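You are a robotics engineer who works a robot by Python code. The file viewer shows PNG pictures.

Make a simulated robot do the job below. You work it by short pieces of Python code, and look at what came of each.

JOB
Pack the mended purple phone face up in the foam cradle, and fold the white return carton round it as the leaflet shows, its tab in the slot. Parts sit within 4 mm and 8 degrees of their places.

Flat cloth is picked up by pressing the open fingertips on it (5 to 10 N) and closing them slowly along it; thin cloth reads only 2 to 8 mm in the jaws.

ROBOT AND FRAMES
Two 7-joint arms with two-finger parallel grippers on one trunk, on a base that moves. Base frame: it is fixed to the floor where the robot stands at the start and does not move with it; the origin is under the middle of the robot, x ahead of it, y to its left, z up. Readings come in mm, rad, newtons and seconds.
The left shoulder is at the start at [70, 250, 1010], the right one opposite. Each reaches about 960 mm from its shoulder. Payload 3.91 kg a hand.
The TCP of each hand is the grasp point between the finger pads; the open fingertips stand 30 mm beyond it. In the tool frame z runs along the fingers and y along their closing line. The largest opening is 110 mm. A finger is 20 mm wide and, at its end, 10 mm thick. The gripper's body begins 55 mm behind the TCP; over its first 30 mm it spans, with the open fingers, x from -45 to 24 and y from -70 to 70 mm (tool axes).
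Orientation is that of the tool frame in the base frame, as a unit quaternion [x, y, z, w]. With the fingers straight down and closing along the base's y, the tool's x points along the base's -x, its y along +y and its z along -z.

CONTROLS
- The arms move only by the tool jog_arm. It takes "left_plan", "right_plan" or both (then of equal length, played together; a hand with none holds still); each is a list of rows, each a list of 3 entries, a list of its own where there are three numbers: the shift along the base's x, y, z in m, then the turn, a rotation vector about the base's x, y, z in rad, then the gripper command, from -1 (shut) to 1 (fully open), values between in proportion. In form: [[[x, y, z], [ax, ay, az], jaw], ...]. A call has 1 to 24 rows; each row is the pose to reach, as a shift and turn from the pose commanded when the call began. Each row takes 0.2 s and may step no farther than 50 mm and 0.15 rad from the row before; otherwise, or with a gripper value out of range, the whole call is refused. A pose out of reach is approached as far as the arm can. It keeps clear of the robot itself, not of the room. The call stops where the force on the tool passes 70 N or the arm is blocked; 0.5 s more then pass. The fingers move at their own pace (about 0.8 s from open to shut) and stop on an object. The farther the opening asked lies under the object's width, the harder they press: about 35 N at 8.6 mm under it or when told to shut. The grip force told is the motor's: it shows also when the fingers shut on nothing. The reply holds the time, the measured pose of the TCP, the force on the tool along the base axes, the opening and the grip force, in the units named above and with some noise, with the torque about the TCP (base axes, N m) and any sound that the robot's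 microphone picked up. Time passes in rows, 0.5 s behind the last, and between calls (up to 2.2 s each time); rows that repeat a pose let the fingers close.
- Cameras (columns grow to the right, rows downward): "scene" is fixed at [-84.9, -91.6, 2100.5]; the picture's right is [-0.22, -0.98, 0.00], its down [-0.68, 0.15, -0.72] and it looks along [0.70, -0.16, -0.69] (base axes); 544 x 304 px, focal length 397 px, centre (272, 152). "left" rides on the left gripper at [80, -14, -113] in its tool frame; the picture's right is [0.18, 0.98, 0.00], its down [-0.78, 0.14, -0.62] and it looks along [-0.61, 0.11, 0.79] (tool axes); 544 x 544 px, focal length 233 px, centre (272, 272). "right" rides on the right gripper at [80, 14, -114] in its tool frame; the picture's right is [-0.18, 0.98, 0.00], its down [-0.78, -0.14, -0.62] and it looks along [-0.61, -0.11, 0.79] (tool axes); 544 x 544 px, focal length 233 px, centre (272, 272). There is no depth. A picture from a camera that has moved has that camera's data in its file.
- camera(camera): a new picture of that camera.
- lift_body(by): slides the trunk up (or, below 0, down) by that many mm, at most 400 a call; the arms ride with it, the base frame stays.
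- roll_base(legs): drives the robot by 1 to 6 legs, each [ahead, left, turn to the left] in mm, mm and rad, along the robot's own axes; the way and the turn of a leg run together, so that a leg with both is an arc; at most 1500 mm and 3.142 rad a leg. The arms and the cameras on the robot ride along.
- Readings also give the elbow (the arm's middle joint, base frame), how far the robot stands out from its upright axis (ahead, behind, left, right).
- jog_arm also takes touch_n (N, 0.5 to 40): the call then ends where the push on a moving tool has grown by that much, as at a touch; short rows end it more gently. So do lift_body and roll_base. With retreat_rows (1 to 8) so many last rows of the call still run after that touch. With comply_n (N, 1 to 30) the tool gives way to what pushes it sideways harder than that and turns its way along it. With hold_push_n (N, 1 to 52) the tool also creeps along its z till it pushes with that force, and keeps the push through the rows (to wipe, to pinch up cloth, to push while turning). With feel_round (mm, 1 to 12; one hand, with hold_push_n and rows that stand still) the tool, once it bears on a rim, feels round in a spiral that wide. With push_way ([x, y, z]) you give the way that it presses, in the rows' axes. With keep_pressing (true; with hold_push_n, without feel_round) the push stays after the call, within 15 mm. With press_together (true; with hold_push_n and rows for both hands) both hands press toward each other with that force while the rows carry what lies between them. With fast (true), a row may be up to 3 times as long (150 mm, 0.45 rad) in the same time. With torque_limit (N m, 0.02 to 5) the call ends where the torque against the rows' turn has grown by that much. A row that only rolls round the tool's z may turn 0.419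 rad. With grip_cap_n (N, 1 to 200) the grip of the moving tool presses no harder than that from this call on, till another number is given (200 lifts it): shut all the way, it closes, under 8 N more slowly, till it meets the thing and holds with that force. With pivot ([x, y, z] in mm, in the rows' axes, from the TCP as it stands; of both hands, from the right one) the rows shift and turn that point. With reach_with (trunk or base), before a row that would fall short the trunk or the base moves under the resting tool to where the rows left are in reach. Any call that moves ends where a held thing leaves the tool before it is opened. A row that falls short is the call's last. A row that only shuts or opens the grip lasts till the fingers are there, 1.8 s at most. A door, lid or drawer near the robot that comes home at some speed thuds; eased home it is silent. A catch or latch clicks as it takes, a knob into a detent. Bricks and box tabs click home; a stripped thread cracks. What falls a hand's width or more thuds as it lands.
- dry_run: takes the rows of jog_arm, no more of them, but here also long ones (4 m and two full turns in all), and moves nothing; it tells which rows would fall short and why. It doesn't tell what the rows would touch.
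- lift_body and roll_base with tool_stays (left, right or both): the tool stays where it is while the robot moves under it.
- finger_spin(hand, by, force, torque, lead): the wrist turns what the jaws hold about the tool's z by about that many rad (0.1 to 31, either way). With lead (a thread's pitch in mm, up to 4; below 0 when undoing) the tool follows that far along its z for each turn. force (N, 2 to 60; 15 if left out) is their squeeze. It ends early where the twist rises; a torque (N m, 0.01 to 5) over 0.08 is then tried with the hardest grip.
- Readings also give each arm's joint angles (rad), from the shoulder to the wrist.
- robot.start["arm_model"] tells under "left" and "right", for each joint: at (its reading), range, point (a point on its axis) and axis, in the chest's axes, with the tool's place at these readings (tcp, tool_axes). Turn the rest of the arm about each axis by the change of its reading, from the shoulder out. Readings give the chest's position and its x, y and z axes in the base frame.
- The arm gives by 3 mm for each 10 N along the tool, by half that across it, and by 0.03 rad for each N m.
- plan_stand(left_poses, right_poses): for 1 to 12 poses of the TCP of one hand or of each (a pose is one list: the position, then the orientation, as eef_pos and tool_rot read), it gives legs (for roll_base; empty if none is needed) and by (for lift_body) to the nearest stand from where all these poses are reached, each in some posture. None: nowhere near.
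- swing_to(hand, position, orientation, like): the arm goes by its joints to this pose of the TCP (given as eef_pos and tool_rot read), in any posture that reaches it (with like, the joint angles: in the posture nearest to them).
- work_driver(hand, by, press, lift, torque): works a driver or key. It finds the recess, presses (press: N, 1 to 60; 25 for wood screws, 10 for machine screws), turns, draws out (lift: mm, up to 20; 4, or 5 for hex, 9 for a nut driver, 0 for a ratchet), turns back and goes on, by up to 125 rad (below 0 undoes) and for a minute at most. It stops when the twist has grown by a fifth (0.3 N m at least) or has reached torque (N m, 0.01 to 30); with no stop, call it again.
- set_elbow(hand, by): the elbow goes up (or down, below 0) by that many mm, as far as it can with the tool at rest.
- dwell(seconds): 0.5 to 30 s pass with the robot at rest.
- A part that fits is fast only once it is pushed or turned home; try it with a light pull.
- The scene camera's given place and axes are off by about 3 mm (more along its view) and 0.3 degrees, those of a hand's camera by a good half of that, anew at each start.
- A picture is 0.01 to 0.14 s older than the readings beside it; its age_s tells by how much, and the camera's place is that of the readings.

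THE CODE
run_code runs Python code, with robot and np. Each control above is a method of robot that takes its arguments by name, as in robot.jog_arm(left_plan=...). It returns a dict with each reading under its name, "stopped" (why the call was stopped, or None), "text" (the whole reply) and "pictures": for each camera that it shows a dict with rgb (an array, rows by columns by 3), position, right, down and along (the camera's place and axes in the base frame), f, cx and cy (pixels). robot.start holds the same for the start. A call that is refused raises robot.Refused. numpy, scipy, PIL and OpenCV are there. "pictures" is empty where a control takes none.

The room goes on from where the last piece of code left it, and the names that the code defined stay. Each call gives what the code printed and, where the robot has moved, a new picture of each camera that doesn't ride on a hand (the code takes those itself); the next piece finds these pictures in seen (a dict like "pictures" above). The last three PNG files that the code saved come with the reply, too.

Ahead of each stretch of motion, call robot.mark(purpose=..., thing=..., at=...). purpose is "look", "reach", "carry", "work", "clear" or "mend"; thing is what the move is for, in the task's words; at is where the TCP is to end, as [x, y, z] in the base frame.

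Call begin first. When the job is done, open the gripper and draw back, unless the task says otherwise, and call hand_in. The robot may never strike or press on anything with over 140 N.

Request:
begin()

```text
The code runs in /workdir/runs/start0.
time_s: 0.0
left_eef_pos: [577.4, 35.2, 1101.3]
left_tool_rot: [0.0, 1.0, 0.001, -0.002]
left_wrist_force: [-0.3, -0.5, 0.4]
left_torque: [0.03, 0.03, 0.02]
left_grip_width: 110.2
left_gripper_force: 0.2
left_joint angles: [1.869, 0.279, -1.243, 1.4, 1.806, -2.011, 1.222]
left_elbow: [440.7, 341.8, 1131.5]
right_eef_pos: [427.3, -397.7, 1084.2]
right_tool_rot: [0.0, 1.0, 0.001, -0.001]
right_wrist_force: [0.4, -0.6, 0.4]
right_torque: [-0.02, 0.0, -0.02]
right_grip_width: 110.1
right_gripper_force: 0.0
right_joint angles: [-0.04, 2.189, 0.4, 1.95, 2.267, -1.614, 0.536]
right_elbow: [96.2, -571.9, 1246.0]
trunk travel left (down, up): [-445.0, 495.0]
robot x, y, heading: [2.3, -1.8, 0.0]
stands out: [628.0, 290.0, 422.0, 661.0]
chest position: [3.2, -1.0, 1009.3]
chest axes: [[1.0, 0.0, -0.0033], [0.0, 1.0, 0.0013], [0.0033, -0.0013, 1.0]]
at 0 s; pictures: scene
```

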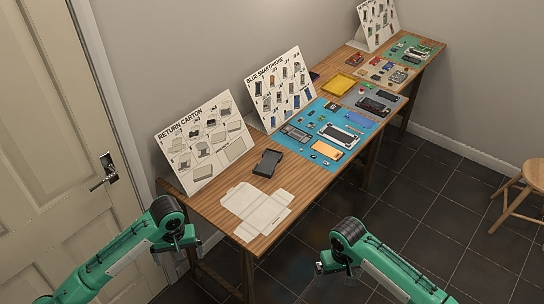

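```python
from PIL import Image
import cv2, json
print(robot.start.keys())
print({k:v for k,v in robot.start.items() if k not in('pictures','text')})
p=robot.start['pictures']['scene']
print({k:v for k,v in p.items() if k!='rgb'})
def save(img,name,s=1,box=None):
    if box: img=img[box[1]:box[3],box[0]:box[2]]
    im=Image.fromarray(np.ascontiguousarray(img))
    if s!=1: im=im.resize((int(im.width*s),int(im.height*s)),Image.BICUBIC)
    im.save(name)
save(p['rgb'],'a.png',4,(130,0,460,290))
l=robot.camera(camera='left');r=robot.camera(camera='right')
print(l.keys())
save(l['pictures']['left']['rgb'],'b.png',2);save(r['pictures']['right']['rgb'],'c.png',2)
```

```text
dict_keys(['stopped', 'text', 'time_s', 'left_eef_pos', 'left_tool_rot', 'left_wrist_force', 'left_torque', 'left_grip_width', 'left_gripper_force', 'left_joint angles', 'left_elbow', 'right_eef_pos', 'right_tool_rot', 'right_wrist_force', 'right_torque', 'right_grip_width', 'right_gripper_force', 'right_joint angles', 'right_elbow', 'trunk travel left (down, up)', 'robot x, y, heading', 'stands out', 'chest position', 'chest axes', 'pictures', 'arm_model'])
{'stopped': None, 'time_s': 0.0, 'left_eef_pos': [577.4, 35.2, 1101.3], 'left_tool_rot': [0.0, 1.0, 0.001, -0.002], 'left_wrist_force': [-0.3, -0.5, 0.4], 'left_torque': [0.03, 0.03, 0.02], 'left_grip_width': 110.2, 'left_gripper_force': 0.2, 'left_joint angles': [1.869, 0.279, -1.243, 1.4, 1.806, -2.011, 1.222], 'left_elbow': [440.7, 341.8, 1131.5], 'right_eef_pos': [427.3, -397.7, 1084.2], 'right_tool_rot': [0.0, 1.0, 0.001, -0.001], 'right_wrist_force': [0.4, -0.6, 0.4], 'right_torque': [-0.02, 0.0, -0.02], 'right_grip_width': 110.1, 'right_gripper_force': 0.0, 'right_joint angles': [-0.04, 2.189, 0.4, 1.95, 2.267, -1.614, 0.536], 'right_elbow': [96.2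, -571.9, 1246.0], 'trunk travel left (down, up)': [-445.0, 495.0], 'robot x, y, heading': [2.3, -1.8, 0.0], 'stands out': [628.0, 290.0, 422.0, 661.0], 'chest position': [3.2, -1.0, 1009.3], 'chest axes': [[1.0, 0.0, -0.0033], [0.0, 1.0, 0.0013], [0.0033, -0.0013, 1.0]], 'arm_model': {'left': {'at': [1.8689, 0.27925, -1.24302, 1.39993, 1.80607, -2.01079, 1.22103], 'range': [[-1.15192, 2.96706], [-0.40143, 2.56563], [-2.56563, 2.56563], [0.03491, 2.51327], [-2.86234, 2.86234], [-2.00713, 2.00713], [-3.00197, 3.00197]], 'point': [[66.6, 175.7, 0.3], [66.6, 251.3, 0.2], [176.8, 284.4, 34.4], [436.9, 343.5, 121.9], [490.9, 251.5, 177.0], [568.3, 37.8, 284.9], [568.6, 37.7, 229.9]], 'axis': [[0.0, -1.0, 0.0013], [-0.2968, 0.0012, 0.9549], [-0.9179, -0.2761, -0.285], [0.3658, -0.3105, -0.8774], [-0.3076, 0.8494, -0.4289], [-0.9394, -0.3427, -0.0048], [-0.0056, 0.0015, 1.0]], 'slides': [False, False, False, False, False, False, False], 'tcp': [569.3, 37.5, 94.9], 'tool_axes': [[-1.0, 0.0, -0.0056], [0.0, 1.0, -0.0015], [0.0056, -0.0015, -1.0]]}, 'right': {'at': [-0.03962, 2.18794, 0.39898, 1.95041, 2.26648, -1.61478, 0.53599], 'range': [[-1.15192, 2.96706], [-0.40143, 2.56563], [-2.56563, 2.56563], [0.03491, 2.51327], [-2.86234, 2.86234], [-2.00713, 2.00713], [-3.00197, 3.00197]], 'point': [[66.6, -173.1, 0.8], [66.6, -248.7, 0.9], [69.1, -346.5, 70.4], [93.6, -570.1, 238.3], [202.6, -523.1, 256.8], [418.5, -394.5, 269.0], [418.8, -394.6, 214.0]], 'axis': [[0.0, -1.0, 0.0013], [-0.9993, 0.0001, 0.0362], [0.0209, -0.8148, 0.5794], [-0.361, 0.5342, 0.7644], [0.8582, 0.511, 0.0482], [0.5114, -0.8593, 0.0037], [0.0055, -0.001, -1.0]], 'slides': [False, False, False, False, False, False, False], 'tcp': [419.5, -394.7, 79.0], 'tool_axes': [[-1.0, -0.0008, -0.0055], [-0.0008, 1.0, -0.001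], [0.0055, -0.001, -1.0]]}}}
{'position': array([ -84.9,  -91.6, 2100.5]), 'right': array([-0.2186, -0.9758,  0.    ]), 'down': array([-0.6759,  0.1514, -0.7213]), 'along': array([ 0.7038, -0.1576, -0.6926]), 'f': 396.9, 'cx': 272.0, 'cy': 152.0, 'age_s': 0.079}
dict_keys(['stopped', 'text', 'taken', 'pictures'])
at 0 s; pictures: a.png, b.png, c.png
```

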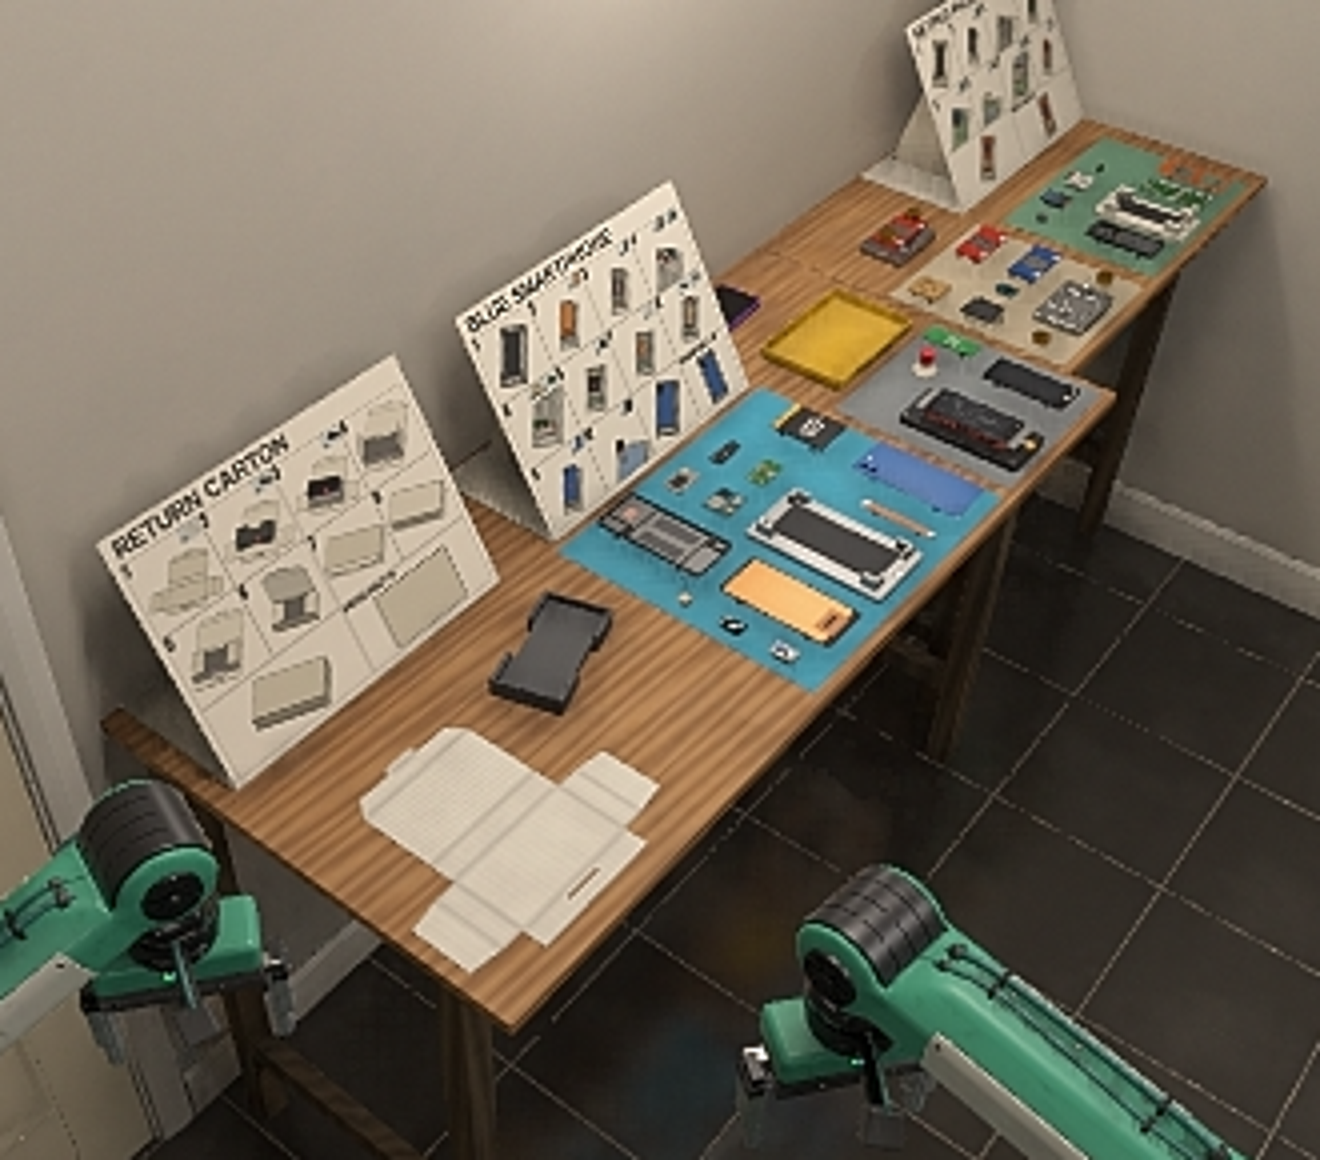

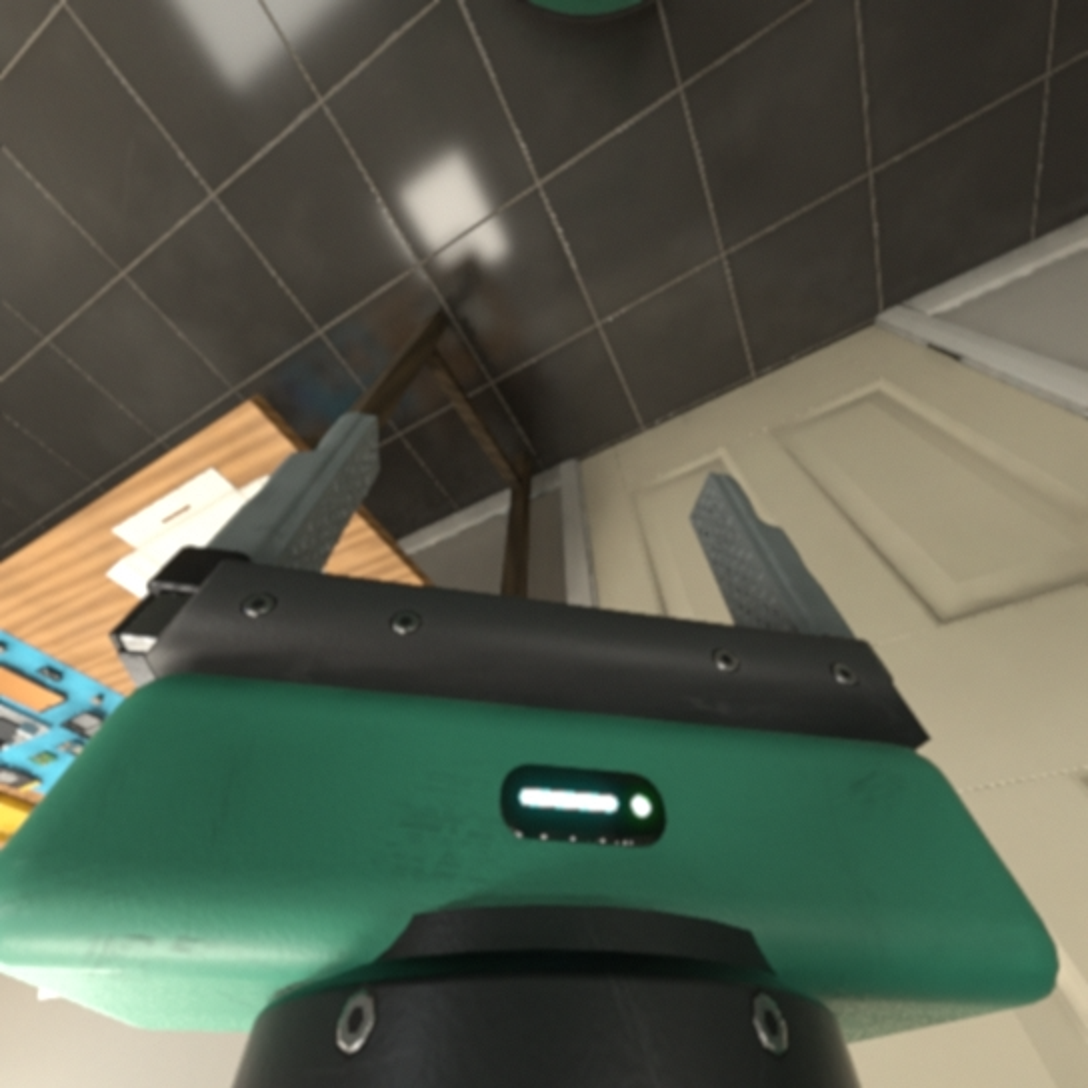

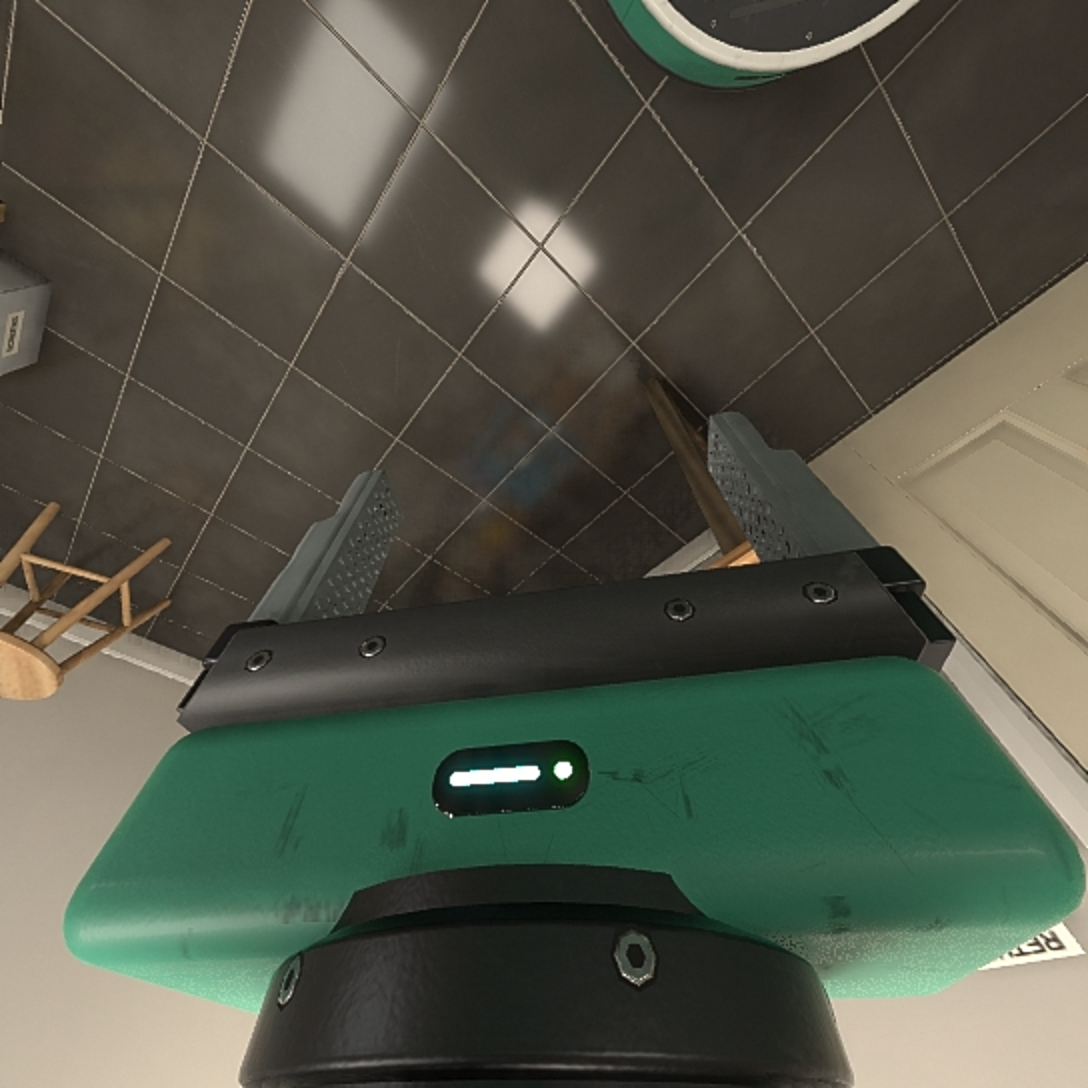

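```python
from scipy.spatial.transform import Rotation as R
def ray(p,u,v):
    d=np.array(p['along'])+np.array(p['right'])*(u-p['cx'])/p['f']+np.array(p['down'])*(v-p['cy'])/p['f']
    return np.array(p['position'],float),d/np.linalg.norm(d)
def onz(p,u,v,z):
    o,d=ray(p,u,v); return o+d*(z-o[2])/d[2]
def proj(p,X):
    X=np.array(X,float)-p['position']
    z=X@p['along']
    return np.stack([p['cx']+p['f']*(X@p['right'])/z,p['cy']+p['f']*(X@p['down'])/z],-1)
def tri(*obs):
    A=np.zeros((3,3));b=np.zeros(3)
    for p,u,v in obs:
        o,d=ray(p,u,v);M=np.eye(3)-np.outer(d,d);A+=M;b+=M@o
    X=np.linalg.solve(A,b)
    return X,[np.round(proj(p,X)-[u,v],2) for p,u,v in obs]
np.set_printoptions(precision=3,suppress=True)
S0=robot.start['pictures']['scene'];L0=l['pictures']['left'];R0=r['pictures']['right']
print({k:v for k,v in L0.items() if k!='rgb'})
print(tri((S0,130+510/4,1023/4),(L0,252/2,400/2)))
ims=[robot.camera(camera='scene')['pictures']['scene'] for i in range(10)]
print([i['position'] for i in ims[:3]])
avg=np.mean([i['rgb'].astype(float) for i in ims],0).round().astype(np.uint8)
S0a=dict(S0);S0a['rgb']=avg
save(avg,'a.png',9,(150,85,270,205))
save(avg,'b.png',9,(280,30,410,130))
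save(avg,'c.png',9,(200,140,320,260))
```

```text
{'position': array([ 496.9,   21. , 1213.3]), 'right': array([-0.178,  0.984,  0.002]), 'down': array([0.776, 0.139, 0.615]), 'along': array([ 0.605,  0.111, -0.788]), 'f': 233.2, 'cx': 272.0, 'cy': 272.0, 'age_s': 0.07}
(array([ 701.856, -212.453,  799.232]), [array([-0.06,  0.87]), array([-0.55,  1.62])])
[array([ -84.9,  -91.6, 2100.5]), array([ -84.9,  -91.6, 2100.5]), array([ -84.9,  -91.6, 2100.5])]
at 0 s; pictures: a.png, b.png, c.png
```

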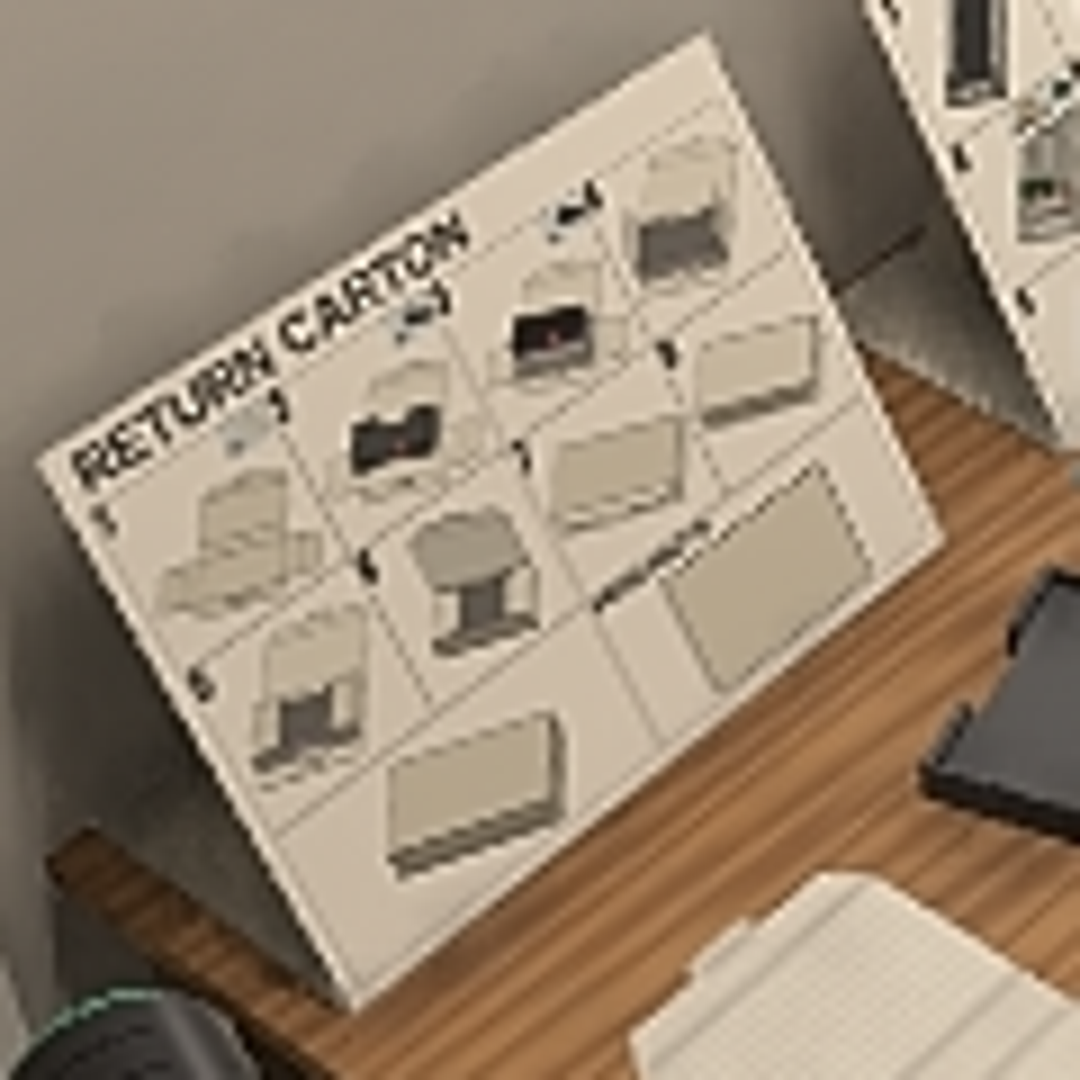

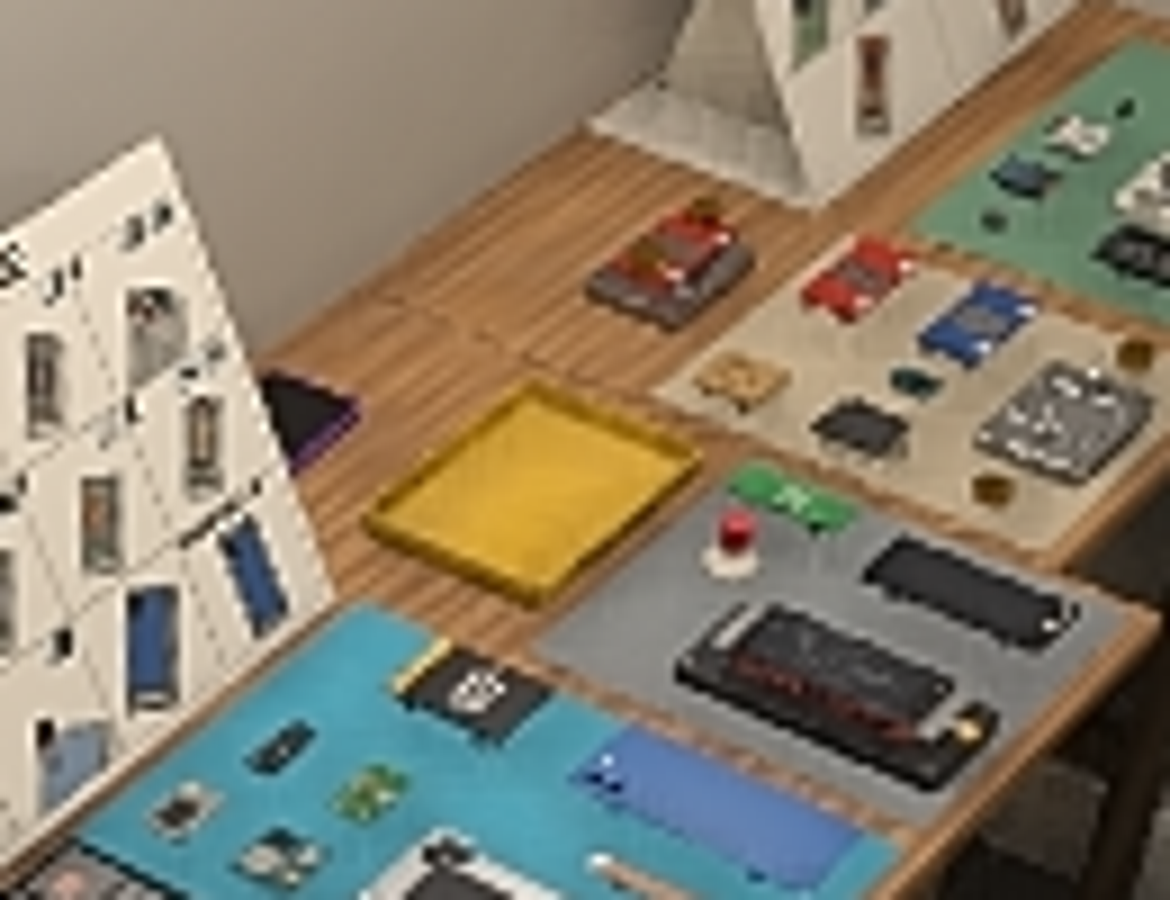

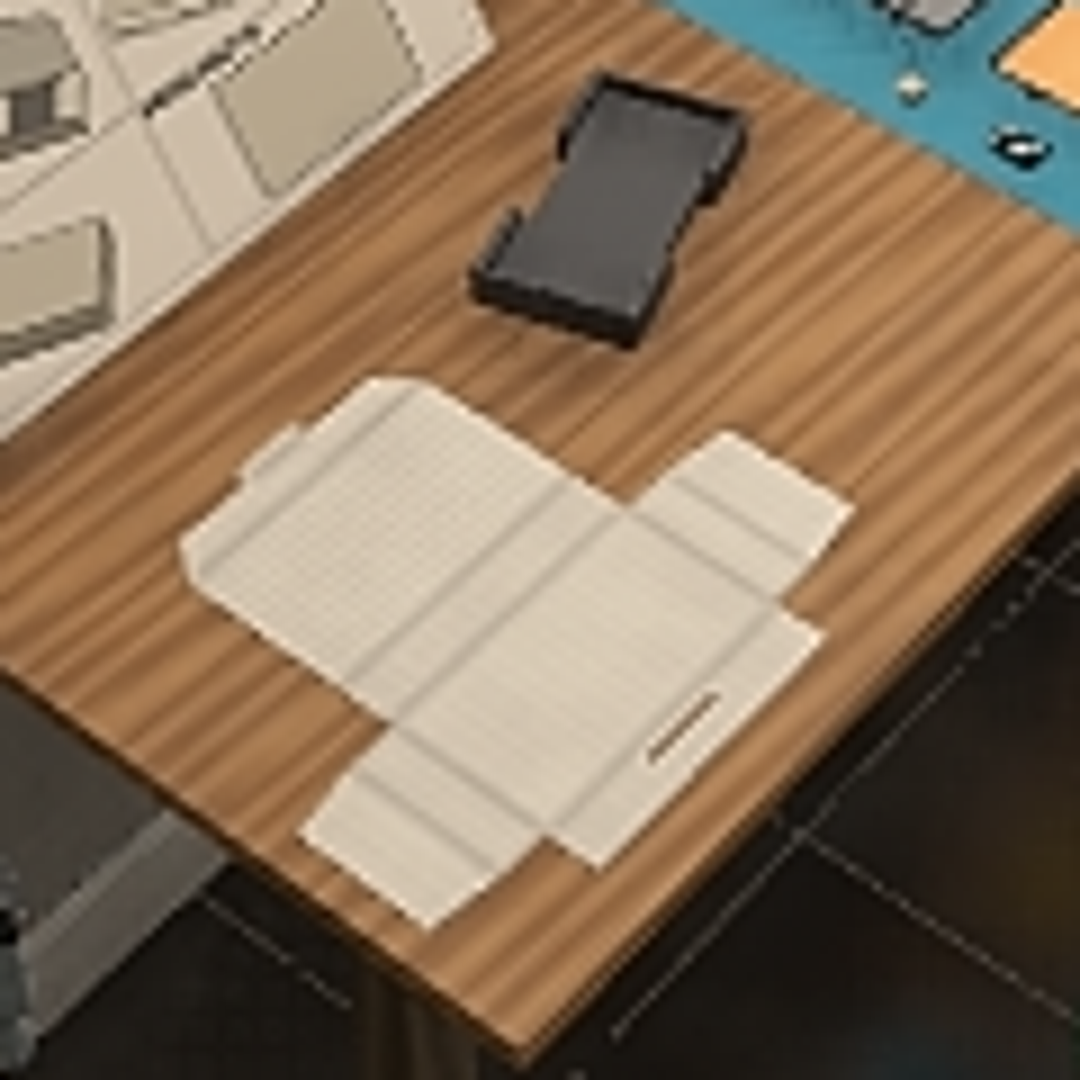

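```python
def P4(x,y,z=800): return onz(S0,130+x/4,y/4,z)
for n,(x,y) in dict(c0=(510,1023),c1=(1116,396),c2=(103,720),c3=(1268,178),c4=(1090,120),lf0=(237,790),lf1=(499,578),lg0=(555,540),lg1=(751,388),ph=(758,305),cr=(552,655),car=(540,865),tray=(838,340)).items(): print(n,P4(x,y))
c0=P4(510,1023);c1=P4(1116,396)
e=(c1-c0);print(np.degrees(np.arctan2(e[1],e[0])),np.linalg.norm(e))
e2=P4(103,720)-c0;print(np.degrees(np.arctan2(e2[1],e2[0])),np.linalg.norm(e2))
def rect(p,O,U,V,ur,vr,s):
    # image: columns along U, rows along -V
    us=np.arange(ur[0],ur[1],1/s);vs=np.arange(vr[1],vr[0],-1/s)
    uu,vv=np.meshgrid(us,vs)
    X=np.array(O)+uu[...,None]*np.array(U)+vv[...,None]*np.array(V)
    q=(proj(p,X)-0.5).astype(np.float32)
    q[((X-p['position'])@p['along'])<1]=-10
    return cv2.remap(np.ascontiguousarray(p['rgb']),q[...,0],q[...,1],cv2.INTER_CUBIC)
def grid(im,ur,vr,s,step,col=(0,255,0),full=False):
    im=im.copy()
    for u in range(int(np.ceil(ur[0]/step)*step),int(ur[1]),step):
        x=int(round((u-ur[0])*s));cv2.putText(im,str(u),(x+2,12),0,0.4,col,1);cv2.line(im,(x,0),(x,8),col,1)
        for v in range(int(np.ceil(vr[0]/step)*step),int(vr[1]),step):
            y=int(round((vr[1]-v)*s));cv2.drawMarker(im,(x,y),col,cv2.MARKER_CROSS,5,1)
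    for v in range(int(np.ceil(vr[0]/step)*step),int(vr[1]),step):
        y=int(round((vr[1]-v)*s));cv2.putText(im,str(v),(2,y-2),0,0.4,col,1)
    return im
U=e/np.linalg.norm(e);V=np.array([-U[1],U[0],0]);Z=np.array([0,0,1.])
save(grid(rect(S0a,c0,U,V,(-200,1700),(-400,700),0.8),(-200,1700),(-400,700),0.8,100),'a.png')
save(grid(rect(S0a,c0,U,V,(-30,570),(-30,420),2.5),(-30,570),(-30,420),2.5,50),'b.png')
save(grid(rect(S0a,c0*[1,1,0],U,V,(-1200,2800),(-2300,700),0.3),(-1200,2800),(-2300,700),0.3,200),'c.png')
print('robot in table',(-c0)@U,(-c0)@V)
```

```text
c0 [ 704.87  -213.178  800.   ]
c1 [ 1482.381 -1214.037   800.   ]
c2 [1174.772  151.341  800.   ]
c3 [ 1982.571 -1736.338   800.   ]
c4 [ 2234.157 -1541.497   800.   ]
lf0 [1042.158   14.417  800.   ]
lf1 [1305.821 -317.715  800.   ]
lg0 [1358.748 -398.384  800.   ]
lg1 [1609.752 -730.298  800.   ]
ph [1805.461 -802.332  800.   ]
cr [1164.669 -352.598  800.   ]
car [ 876.364 -277.801  800.   ]
tray [1693.759 -886.952  800.   ]
-52.15834607061544 1267.3760553005834
37.8020006325594 594.7122316691936
robot in table -600.7733513277873 -425.8612908320266
at 0 s; pictures: a.png, b.png, c.png
```

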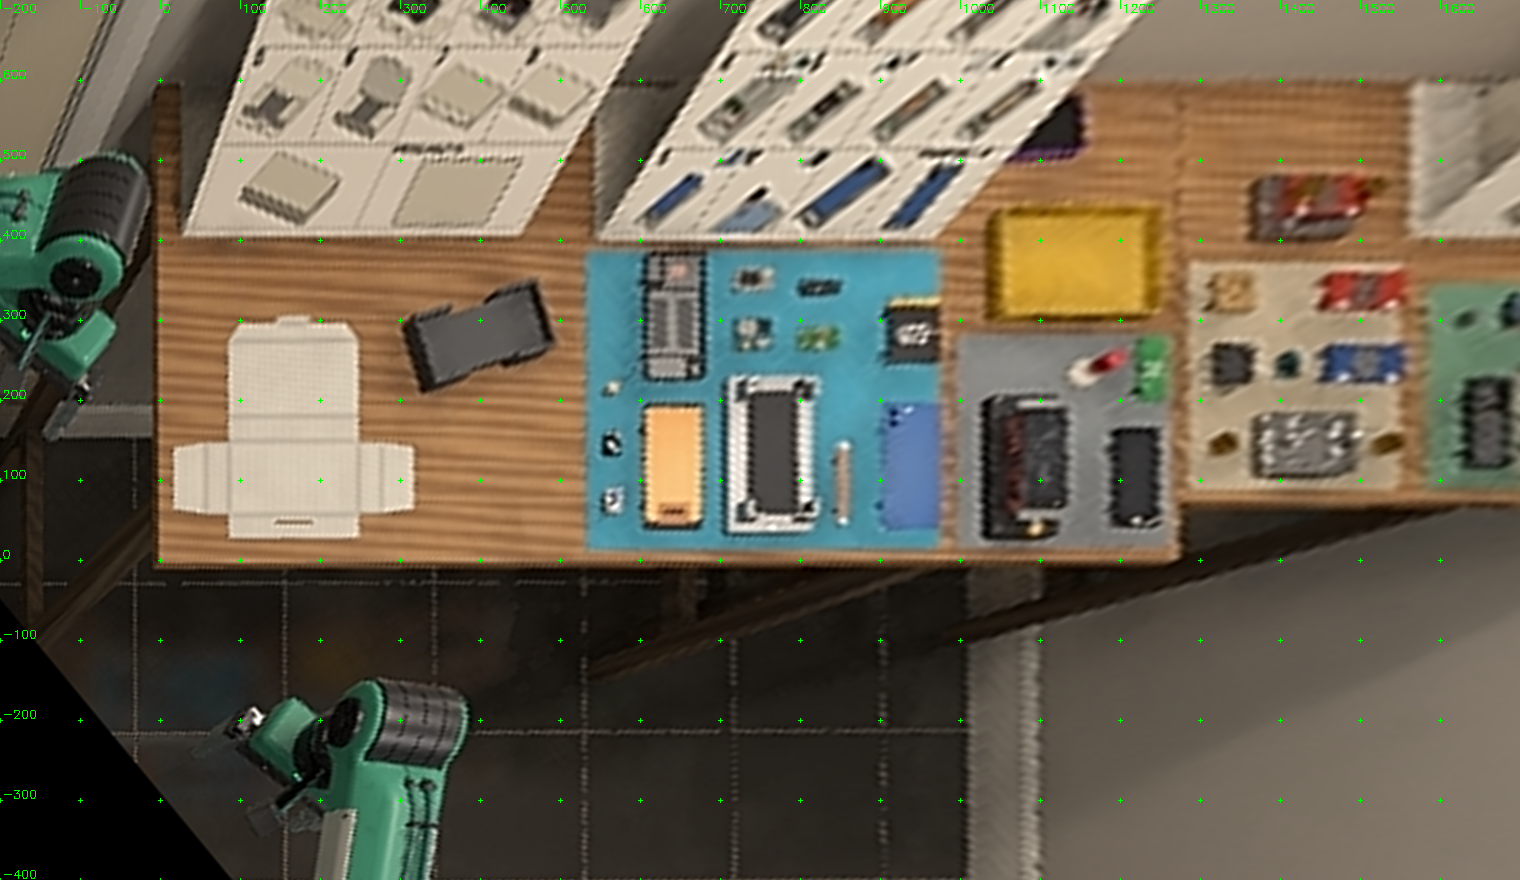

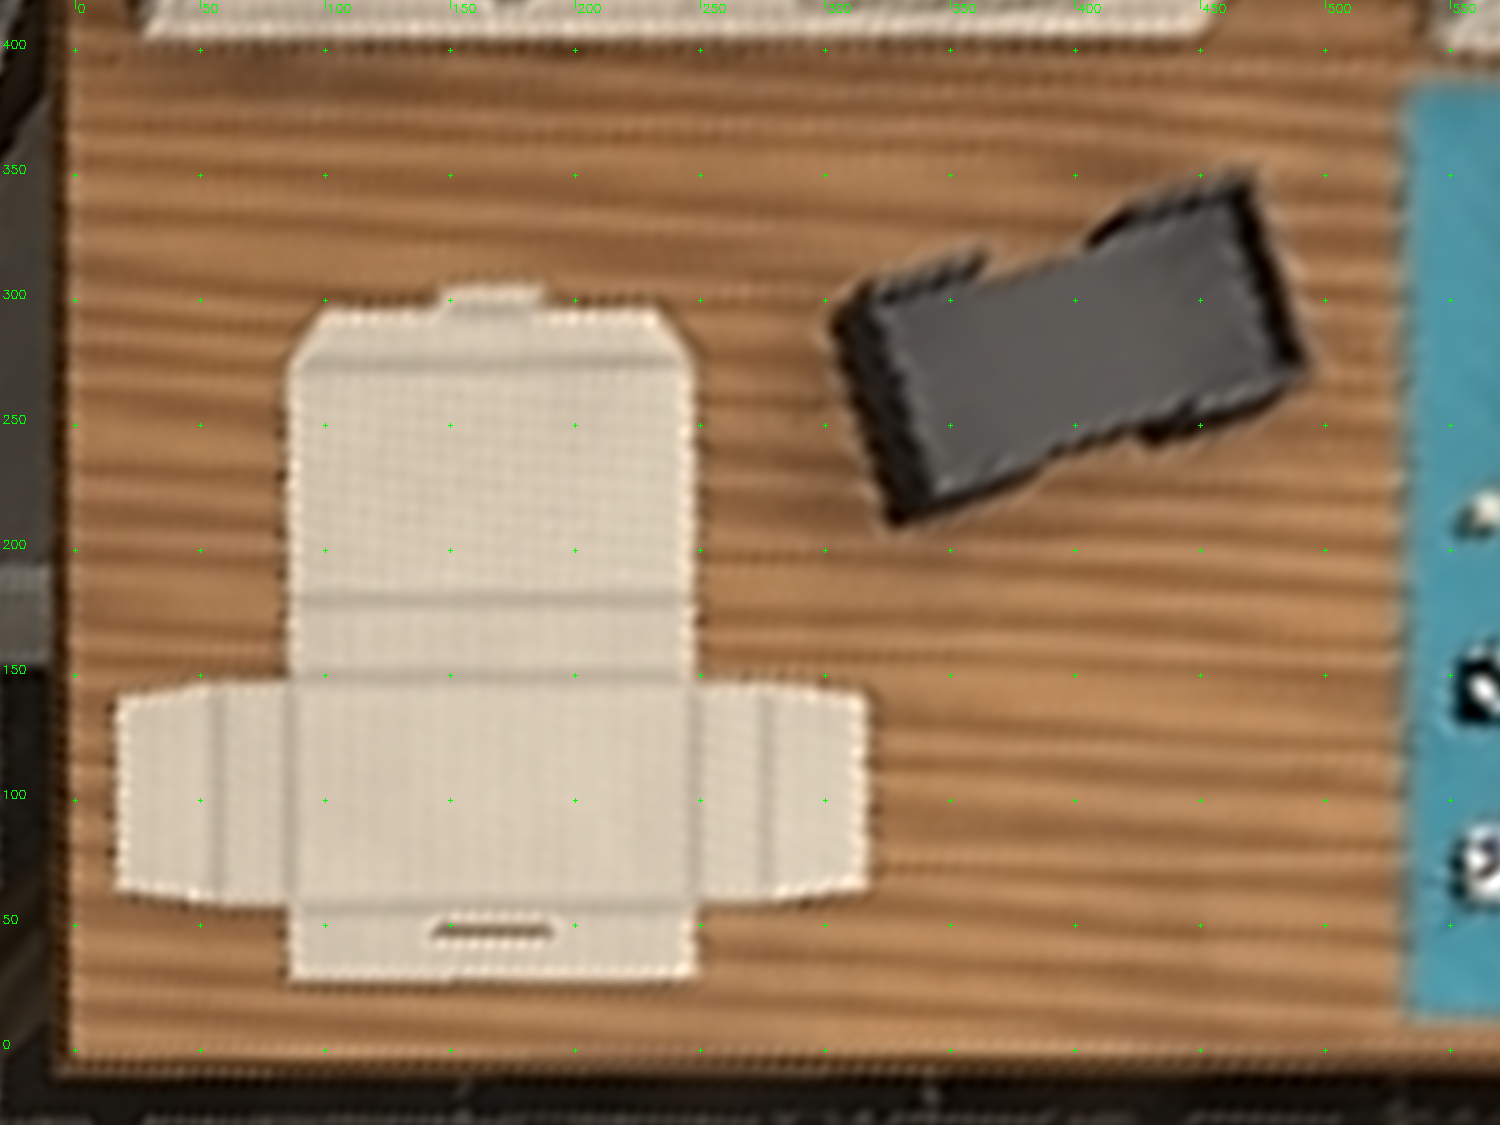

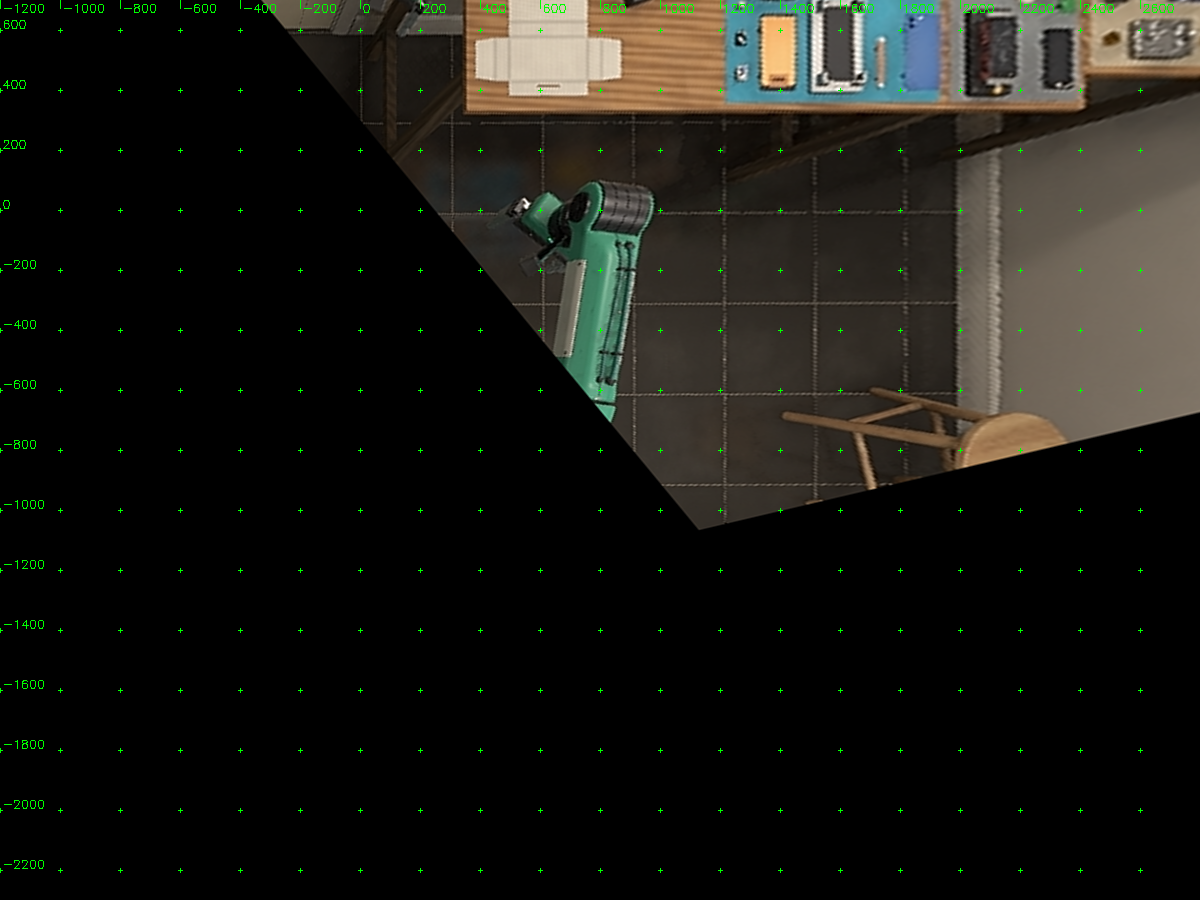

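```python
save(grid(rect(R0,c0*[1,1,0],U,V,(-1500,2500),(-2500,700),0.3),(-1500,2500),(-2500,700),0.3,200),'c.png')
def T(u,v,w=0): return c0+U*u+V*v+Z*w
def Ti(X): X=np.array(X)-c0; return np.stack([X@U,X@V,X@Z],-1)
# leaflet top-left corner: at u=28
for (x,y,u0) in [(150+36/9,85+460/9,28),(150+708/9,85+34/9,453),(130+456/4,321/4,547),(130+671/4,180/4,963)]:
    o,d=ray(S0,x,y);t=(u0-(o-c0)@U)/(d@U);print(Ti(o+t*d))
o,d=ray(S0,150+36/9,85+460/9);t=(28-(o-c0)@U)/(d@U);tl=o+t*d
W=tl-T(28,405);print(np.linalg.norm(W));W/=np.linalg.norm(W);LW=W
save(rect(S0a,T(28,405),U,W,(-10,440),(-10,350),3),'a.png')
print(robot.start['text'])
```

```text
[ 28.    557.167 260.567]
[453.    559.819 256.362]
[547.    551.203 257.726]
[963.    549.793 263.606]
301.74458656784606
time_s: 0.0
left_eef_pos: [577.4, 35.2, 1101.3]
left_tool_rot: [0.0, 1.0, 0.001, -0.002]
left_wrist_force: [-0.3, -0.5, 0.4]
left_torque: [0.03, 0.03, 0.02]
left_grip_width: 110.2
left_gripper_force: 0.2
left_joint angles: [1.869, 0.279, -1.243, 1.4, 1.806, -2.011, 1.222]
left_elbow: [440.7, 341.8, 1131.5]
right_eef_pos: [427.3, -397.7, 1084.2]
right_tool_rot: [0.0, 1.0, 0.001, -0.001]
right_wrist_force: [0.4, -0.6, 0.4]
right_torque: [-0.02, 0.0, -0.02]
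right_grip_width: 110.1
right_gripper_force: 0.0
right_joint angles: [-0.04, 2.189, 0.4, 1.95, 2.267, -1.614, 0.536]
right_elbow: [96.2, -571.9, 1246.0]
trunk travel left (down, up): [-445.0, 495.0]
robot x, y, heading: [2.3, -1.8, 0.0]
stands out: [628.0, 290.0, 422.0, 661.0]
chest position: [3.2, -1.0, 1009.3]
chest axes: [[1.0, 0.0, -0.0033], [0.0, 1.0, 0.0013], [0.0033, -0.0013, 1.0]]
at 0 s; pictures: c.png, a.png
```

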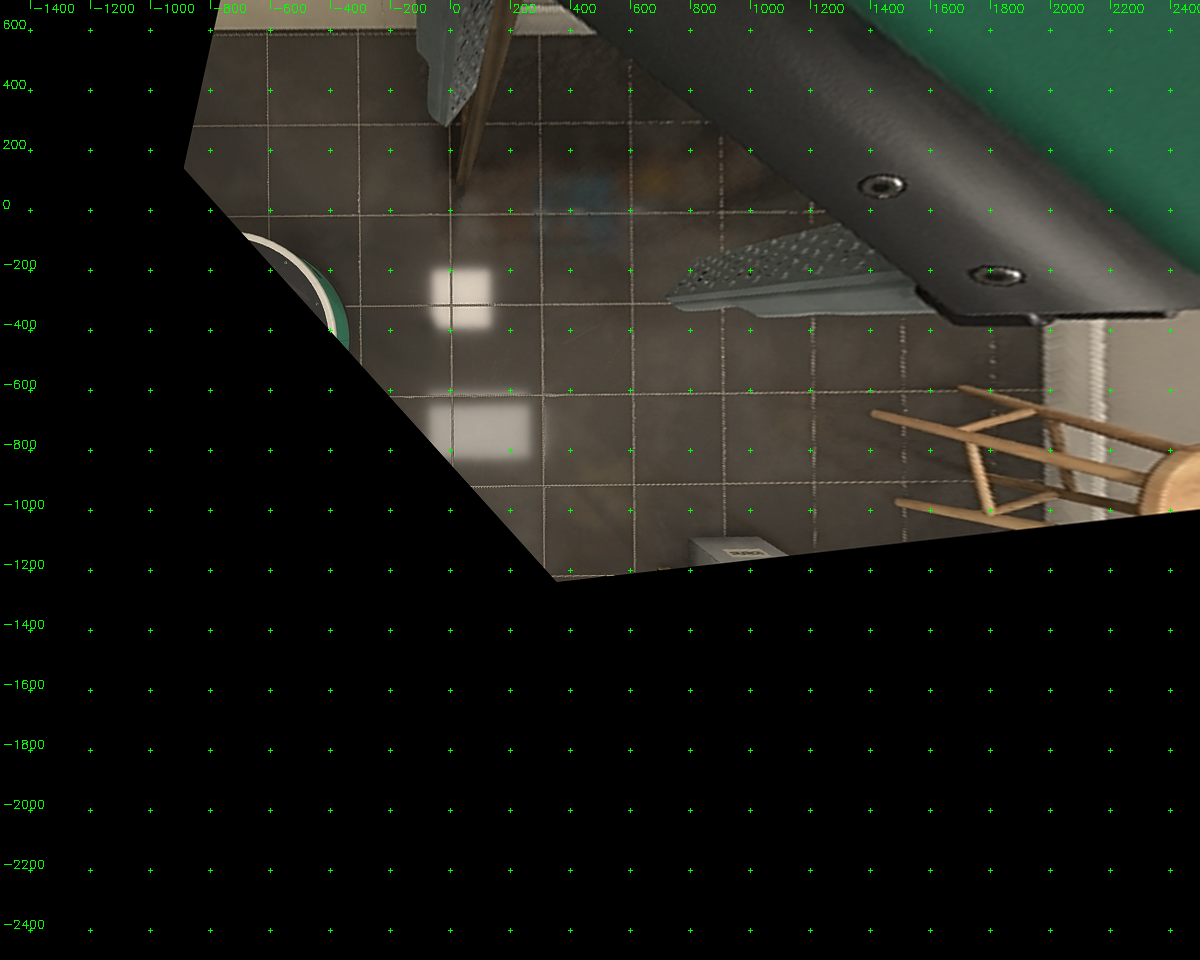

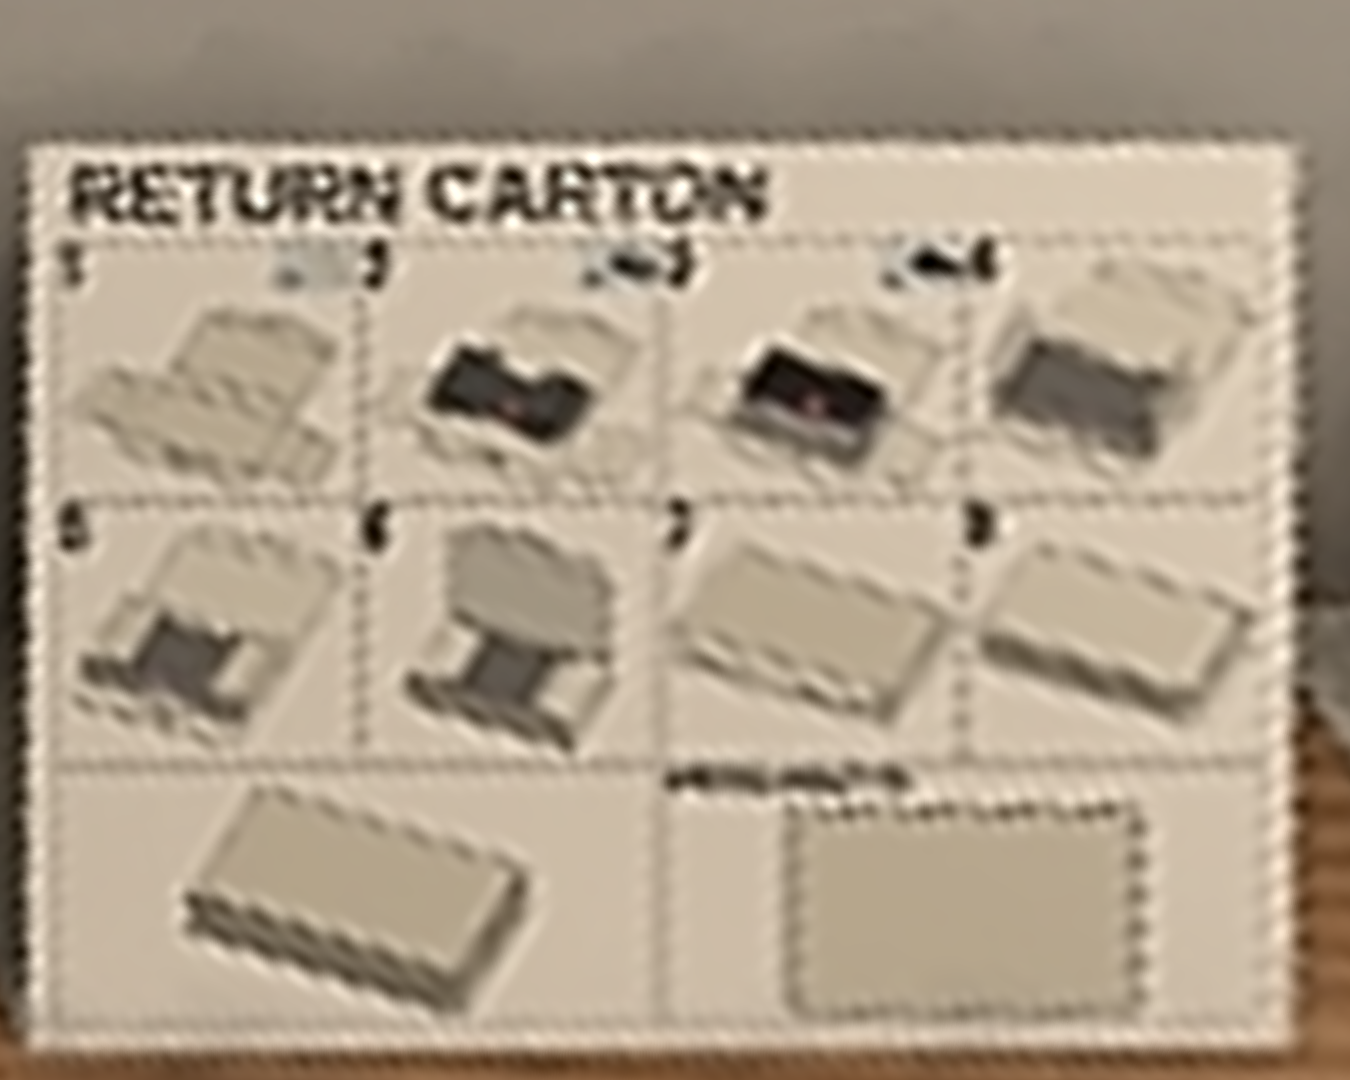

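```python
AM=robot.start['arm_model']
TF=np.stack([U,V,Z],1)   # table->base
def fk(h,q):
    m=AM[h];Rm=np.eye(3);t=np.zeros(3);pts=[]
    for i in range(7):
        a=np.array(m['axis'][i]);a/=np.linalg.norm(a);p=np.array(m['point'][i])
        pts.append(Rm@p+t)
        Ri=R.from_rotvec(a*(q[i]-m['at'][i])).as_matrix()
        t=t+Rm@(p-Ri@p);Rm=Rm@Ri
    return Rm@np.array(m['tcp'])+t,Rm@np.array(m['tool_axes']).T,np.array(pts)
def ori(yaw=0,tu=0,tv=0):
    # fingers down, tool x toward -V, closing along U; yaw about Z, then tilt about U, then about V (deg)
    R0_=np.stack([-V,-U,-Z],1)
    return R.from_rotvec(V*np.radians(tv))*R.from_rotvec(U*np.radians(tu))*R.from_rotvec(Z*np.radians(yaw))*R.from_matrix(R0_)
print(np.linalg.det(np.stack([-V,-U,-Z],1)))
st=dict(robot.start)
def upd(r):
    for k,v in r.items():
        if k not in('pictures',): st[k]=v
    return r
def pos(h): return np.array(st[h+'_eef_pos'],float)
def rot(h): return R.from_quat(st[h+'_tool_rot'])
def show(hs=('left','right')):
    print('t',st['time_s'],'stopped:',st['stopped'])
    for h in hs:
        print(h,'uvw',Ti(pos(h)).round(1),'rot',np.degrees(TF.T@(rot(h)*ori().inv()).as_rotvec()).round(1),'F',(TF.T@st[h+'_wrist_force']).round(1),'M',(TF.T@st[h+'_torque']).round(2),'w',st[h+'_grip_width'],'g',st[h+'_gripper_force'],'\n   q',st[h+'_joint angles'],'elb',Ti(st[h+'_elbow']).round())
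    b=st['robot x, y, heading'];print('base',Ti([b[0],b[1],0])[:2].round(),np.degrees(b[2]).round(1),'chest z',st['chest position'][2])
show()
def leg_to(u,v,hd=np.arctan2(V[1],V[0])):
    b=st['robot x, y, heading'];d=T(u,v)[:2]-b[:2];th=hd-b[2]
    a=-(b[2]+th/2);Rm=np.array([[np.cos(a),-np.sin(a)],[np.sin(a),np.cos(a)]])
    k=1 if abs(th)<1e-6 else (th/2)/np.sin(th/2)
    return [float(x) for x in list(Rm@d*k)+[th]]
print(leg_to(166,-430))
def pq(u,v,w,o): return [float(x) for x in list(T(u,v,w))+list(o.as_quat())]
print(robot.plan_stand(left_poses=[pq(166,100,60,ori()),pq(0,100,30,ori())],right_poses=[pq(395,275,35,ori(-72)),pq(166,103,35,ori(-90)),pq(166,340,30,ori(90))]))
save(R0['rgb'],'a.png',6,(90,190,250,340));save(R0['rgb'],'b.png',6,(320,180,490,340))
```

```text
1.0
t 0.0 stopped: None
left uvw [-274.3   51.7  301.3] rot [ -0.2   0.2 -37.8] F [ 0.2 -0.5  0.4] M [-0.01  0.04  0.02] w 110.2 g 0.2 
   q [1.869, 0.279, -1.243, 1.4, 1.806, -2.011, 1.222] elb [-600.  132.  332.]
right uvw [ -24.6 -332.4  284.2] rot [ -0.1   0.1 -37.8] F [ 0.7 -0.1  0.4] M [-0.01 -0.02 -0.02] w 110.1 g 0.0 
   q [-0.04, 2.189, 0.4, 1.95, 2.267, -1.614, 0.536] elb [ -90. -701.  446.]
base [-598. -425.] 0.0 chest z 1009.3
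[247.60359950715915, -737.5688864753754, 0.6604614554680105]
{'stopped': None, 'text': 'legs: [[525.0, 0.0, 0.0]]\nby: 0.0', 'legs': [[525.0, 0.0, 0.0]], 'by': 0.0, 'pictures': {}}
at 0 s; pictures: scene, a.png, b.png
```

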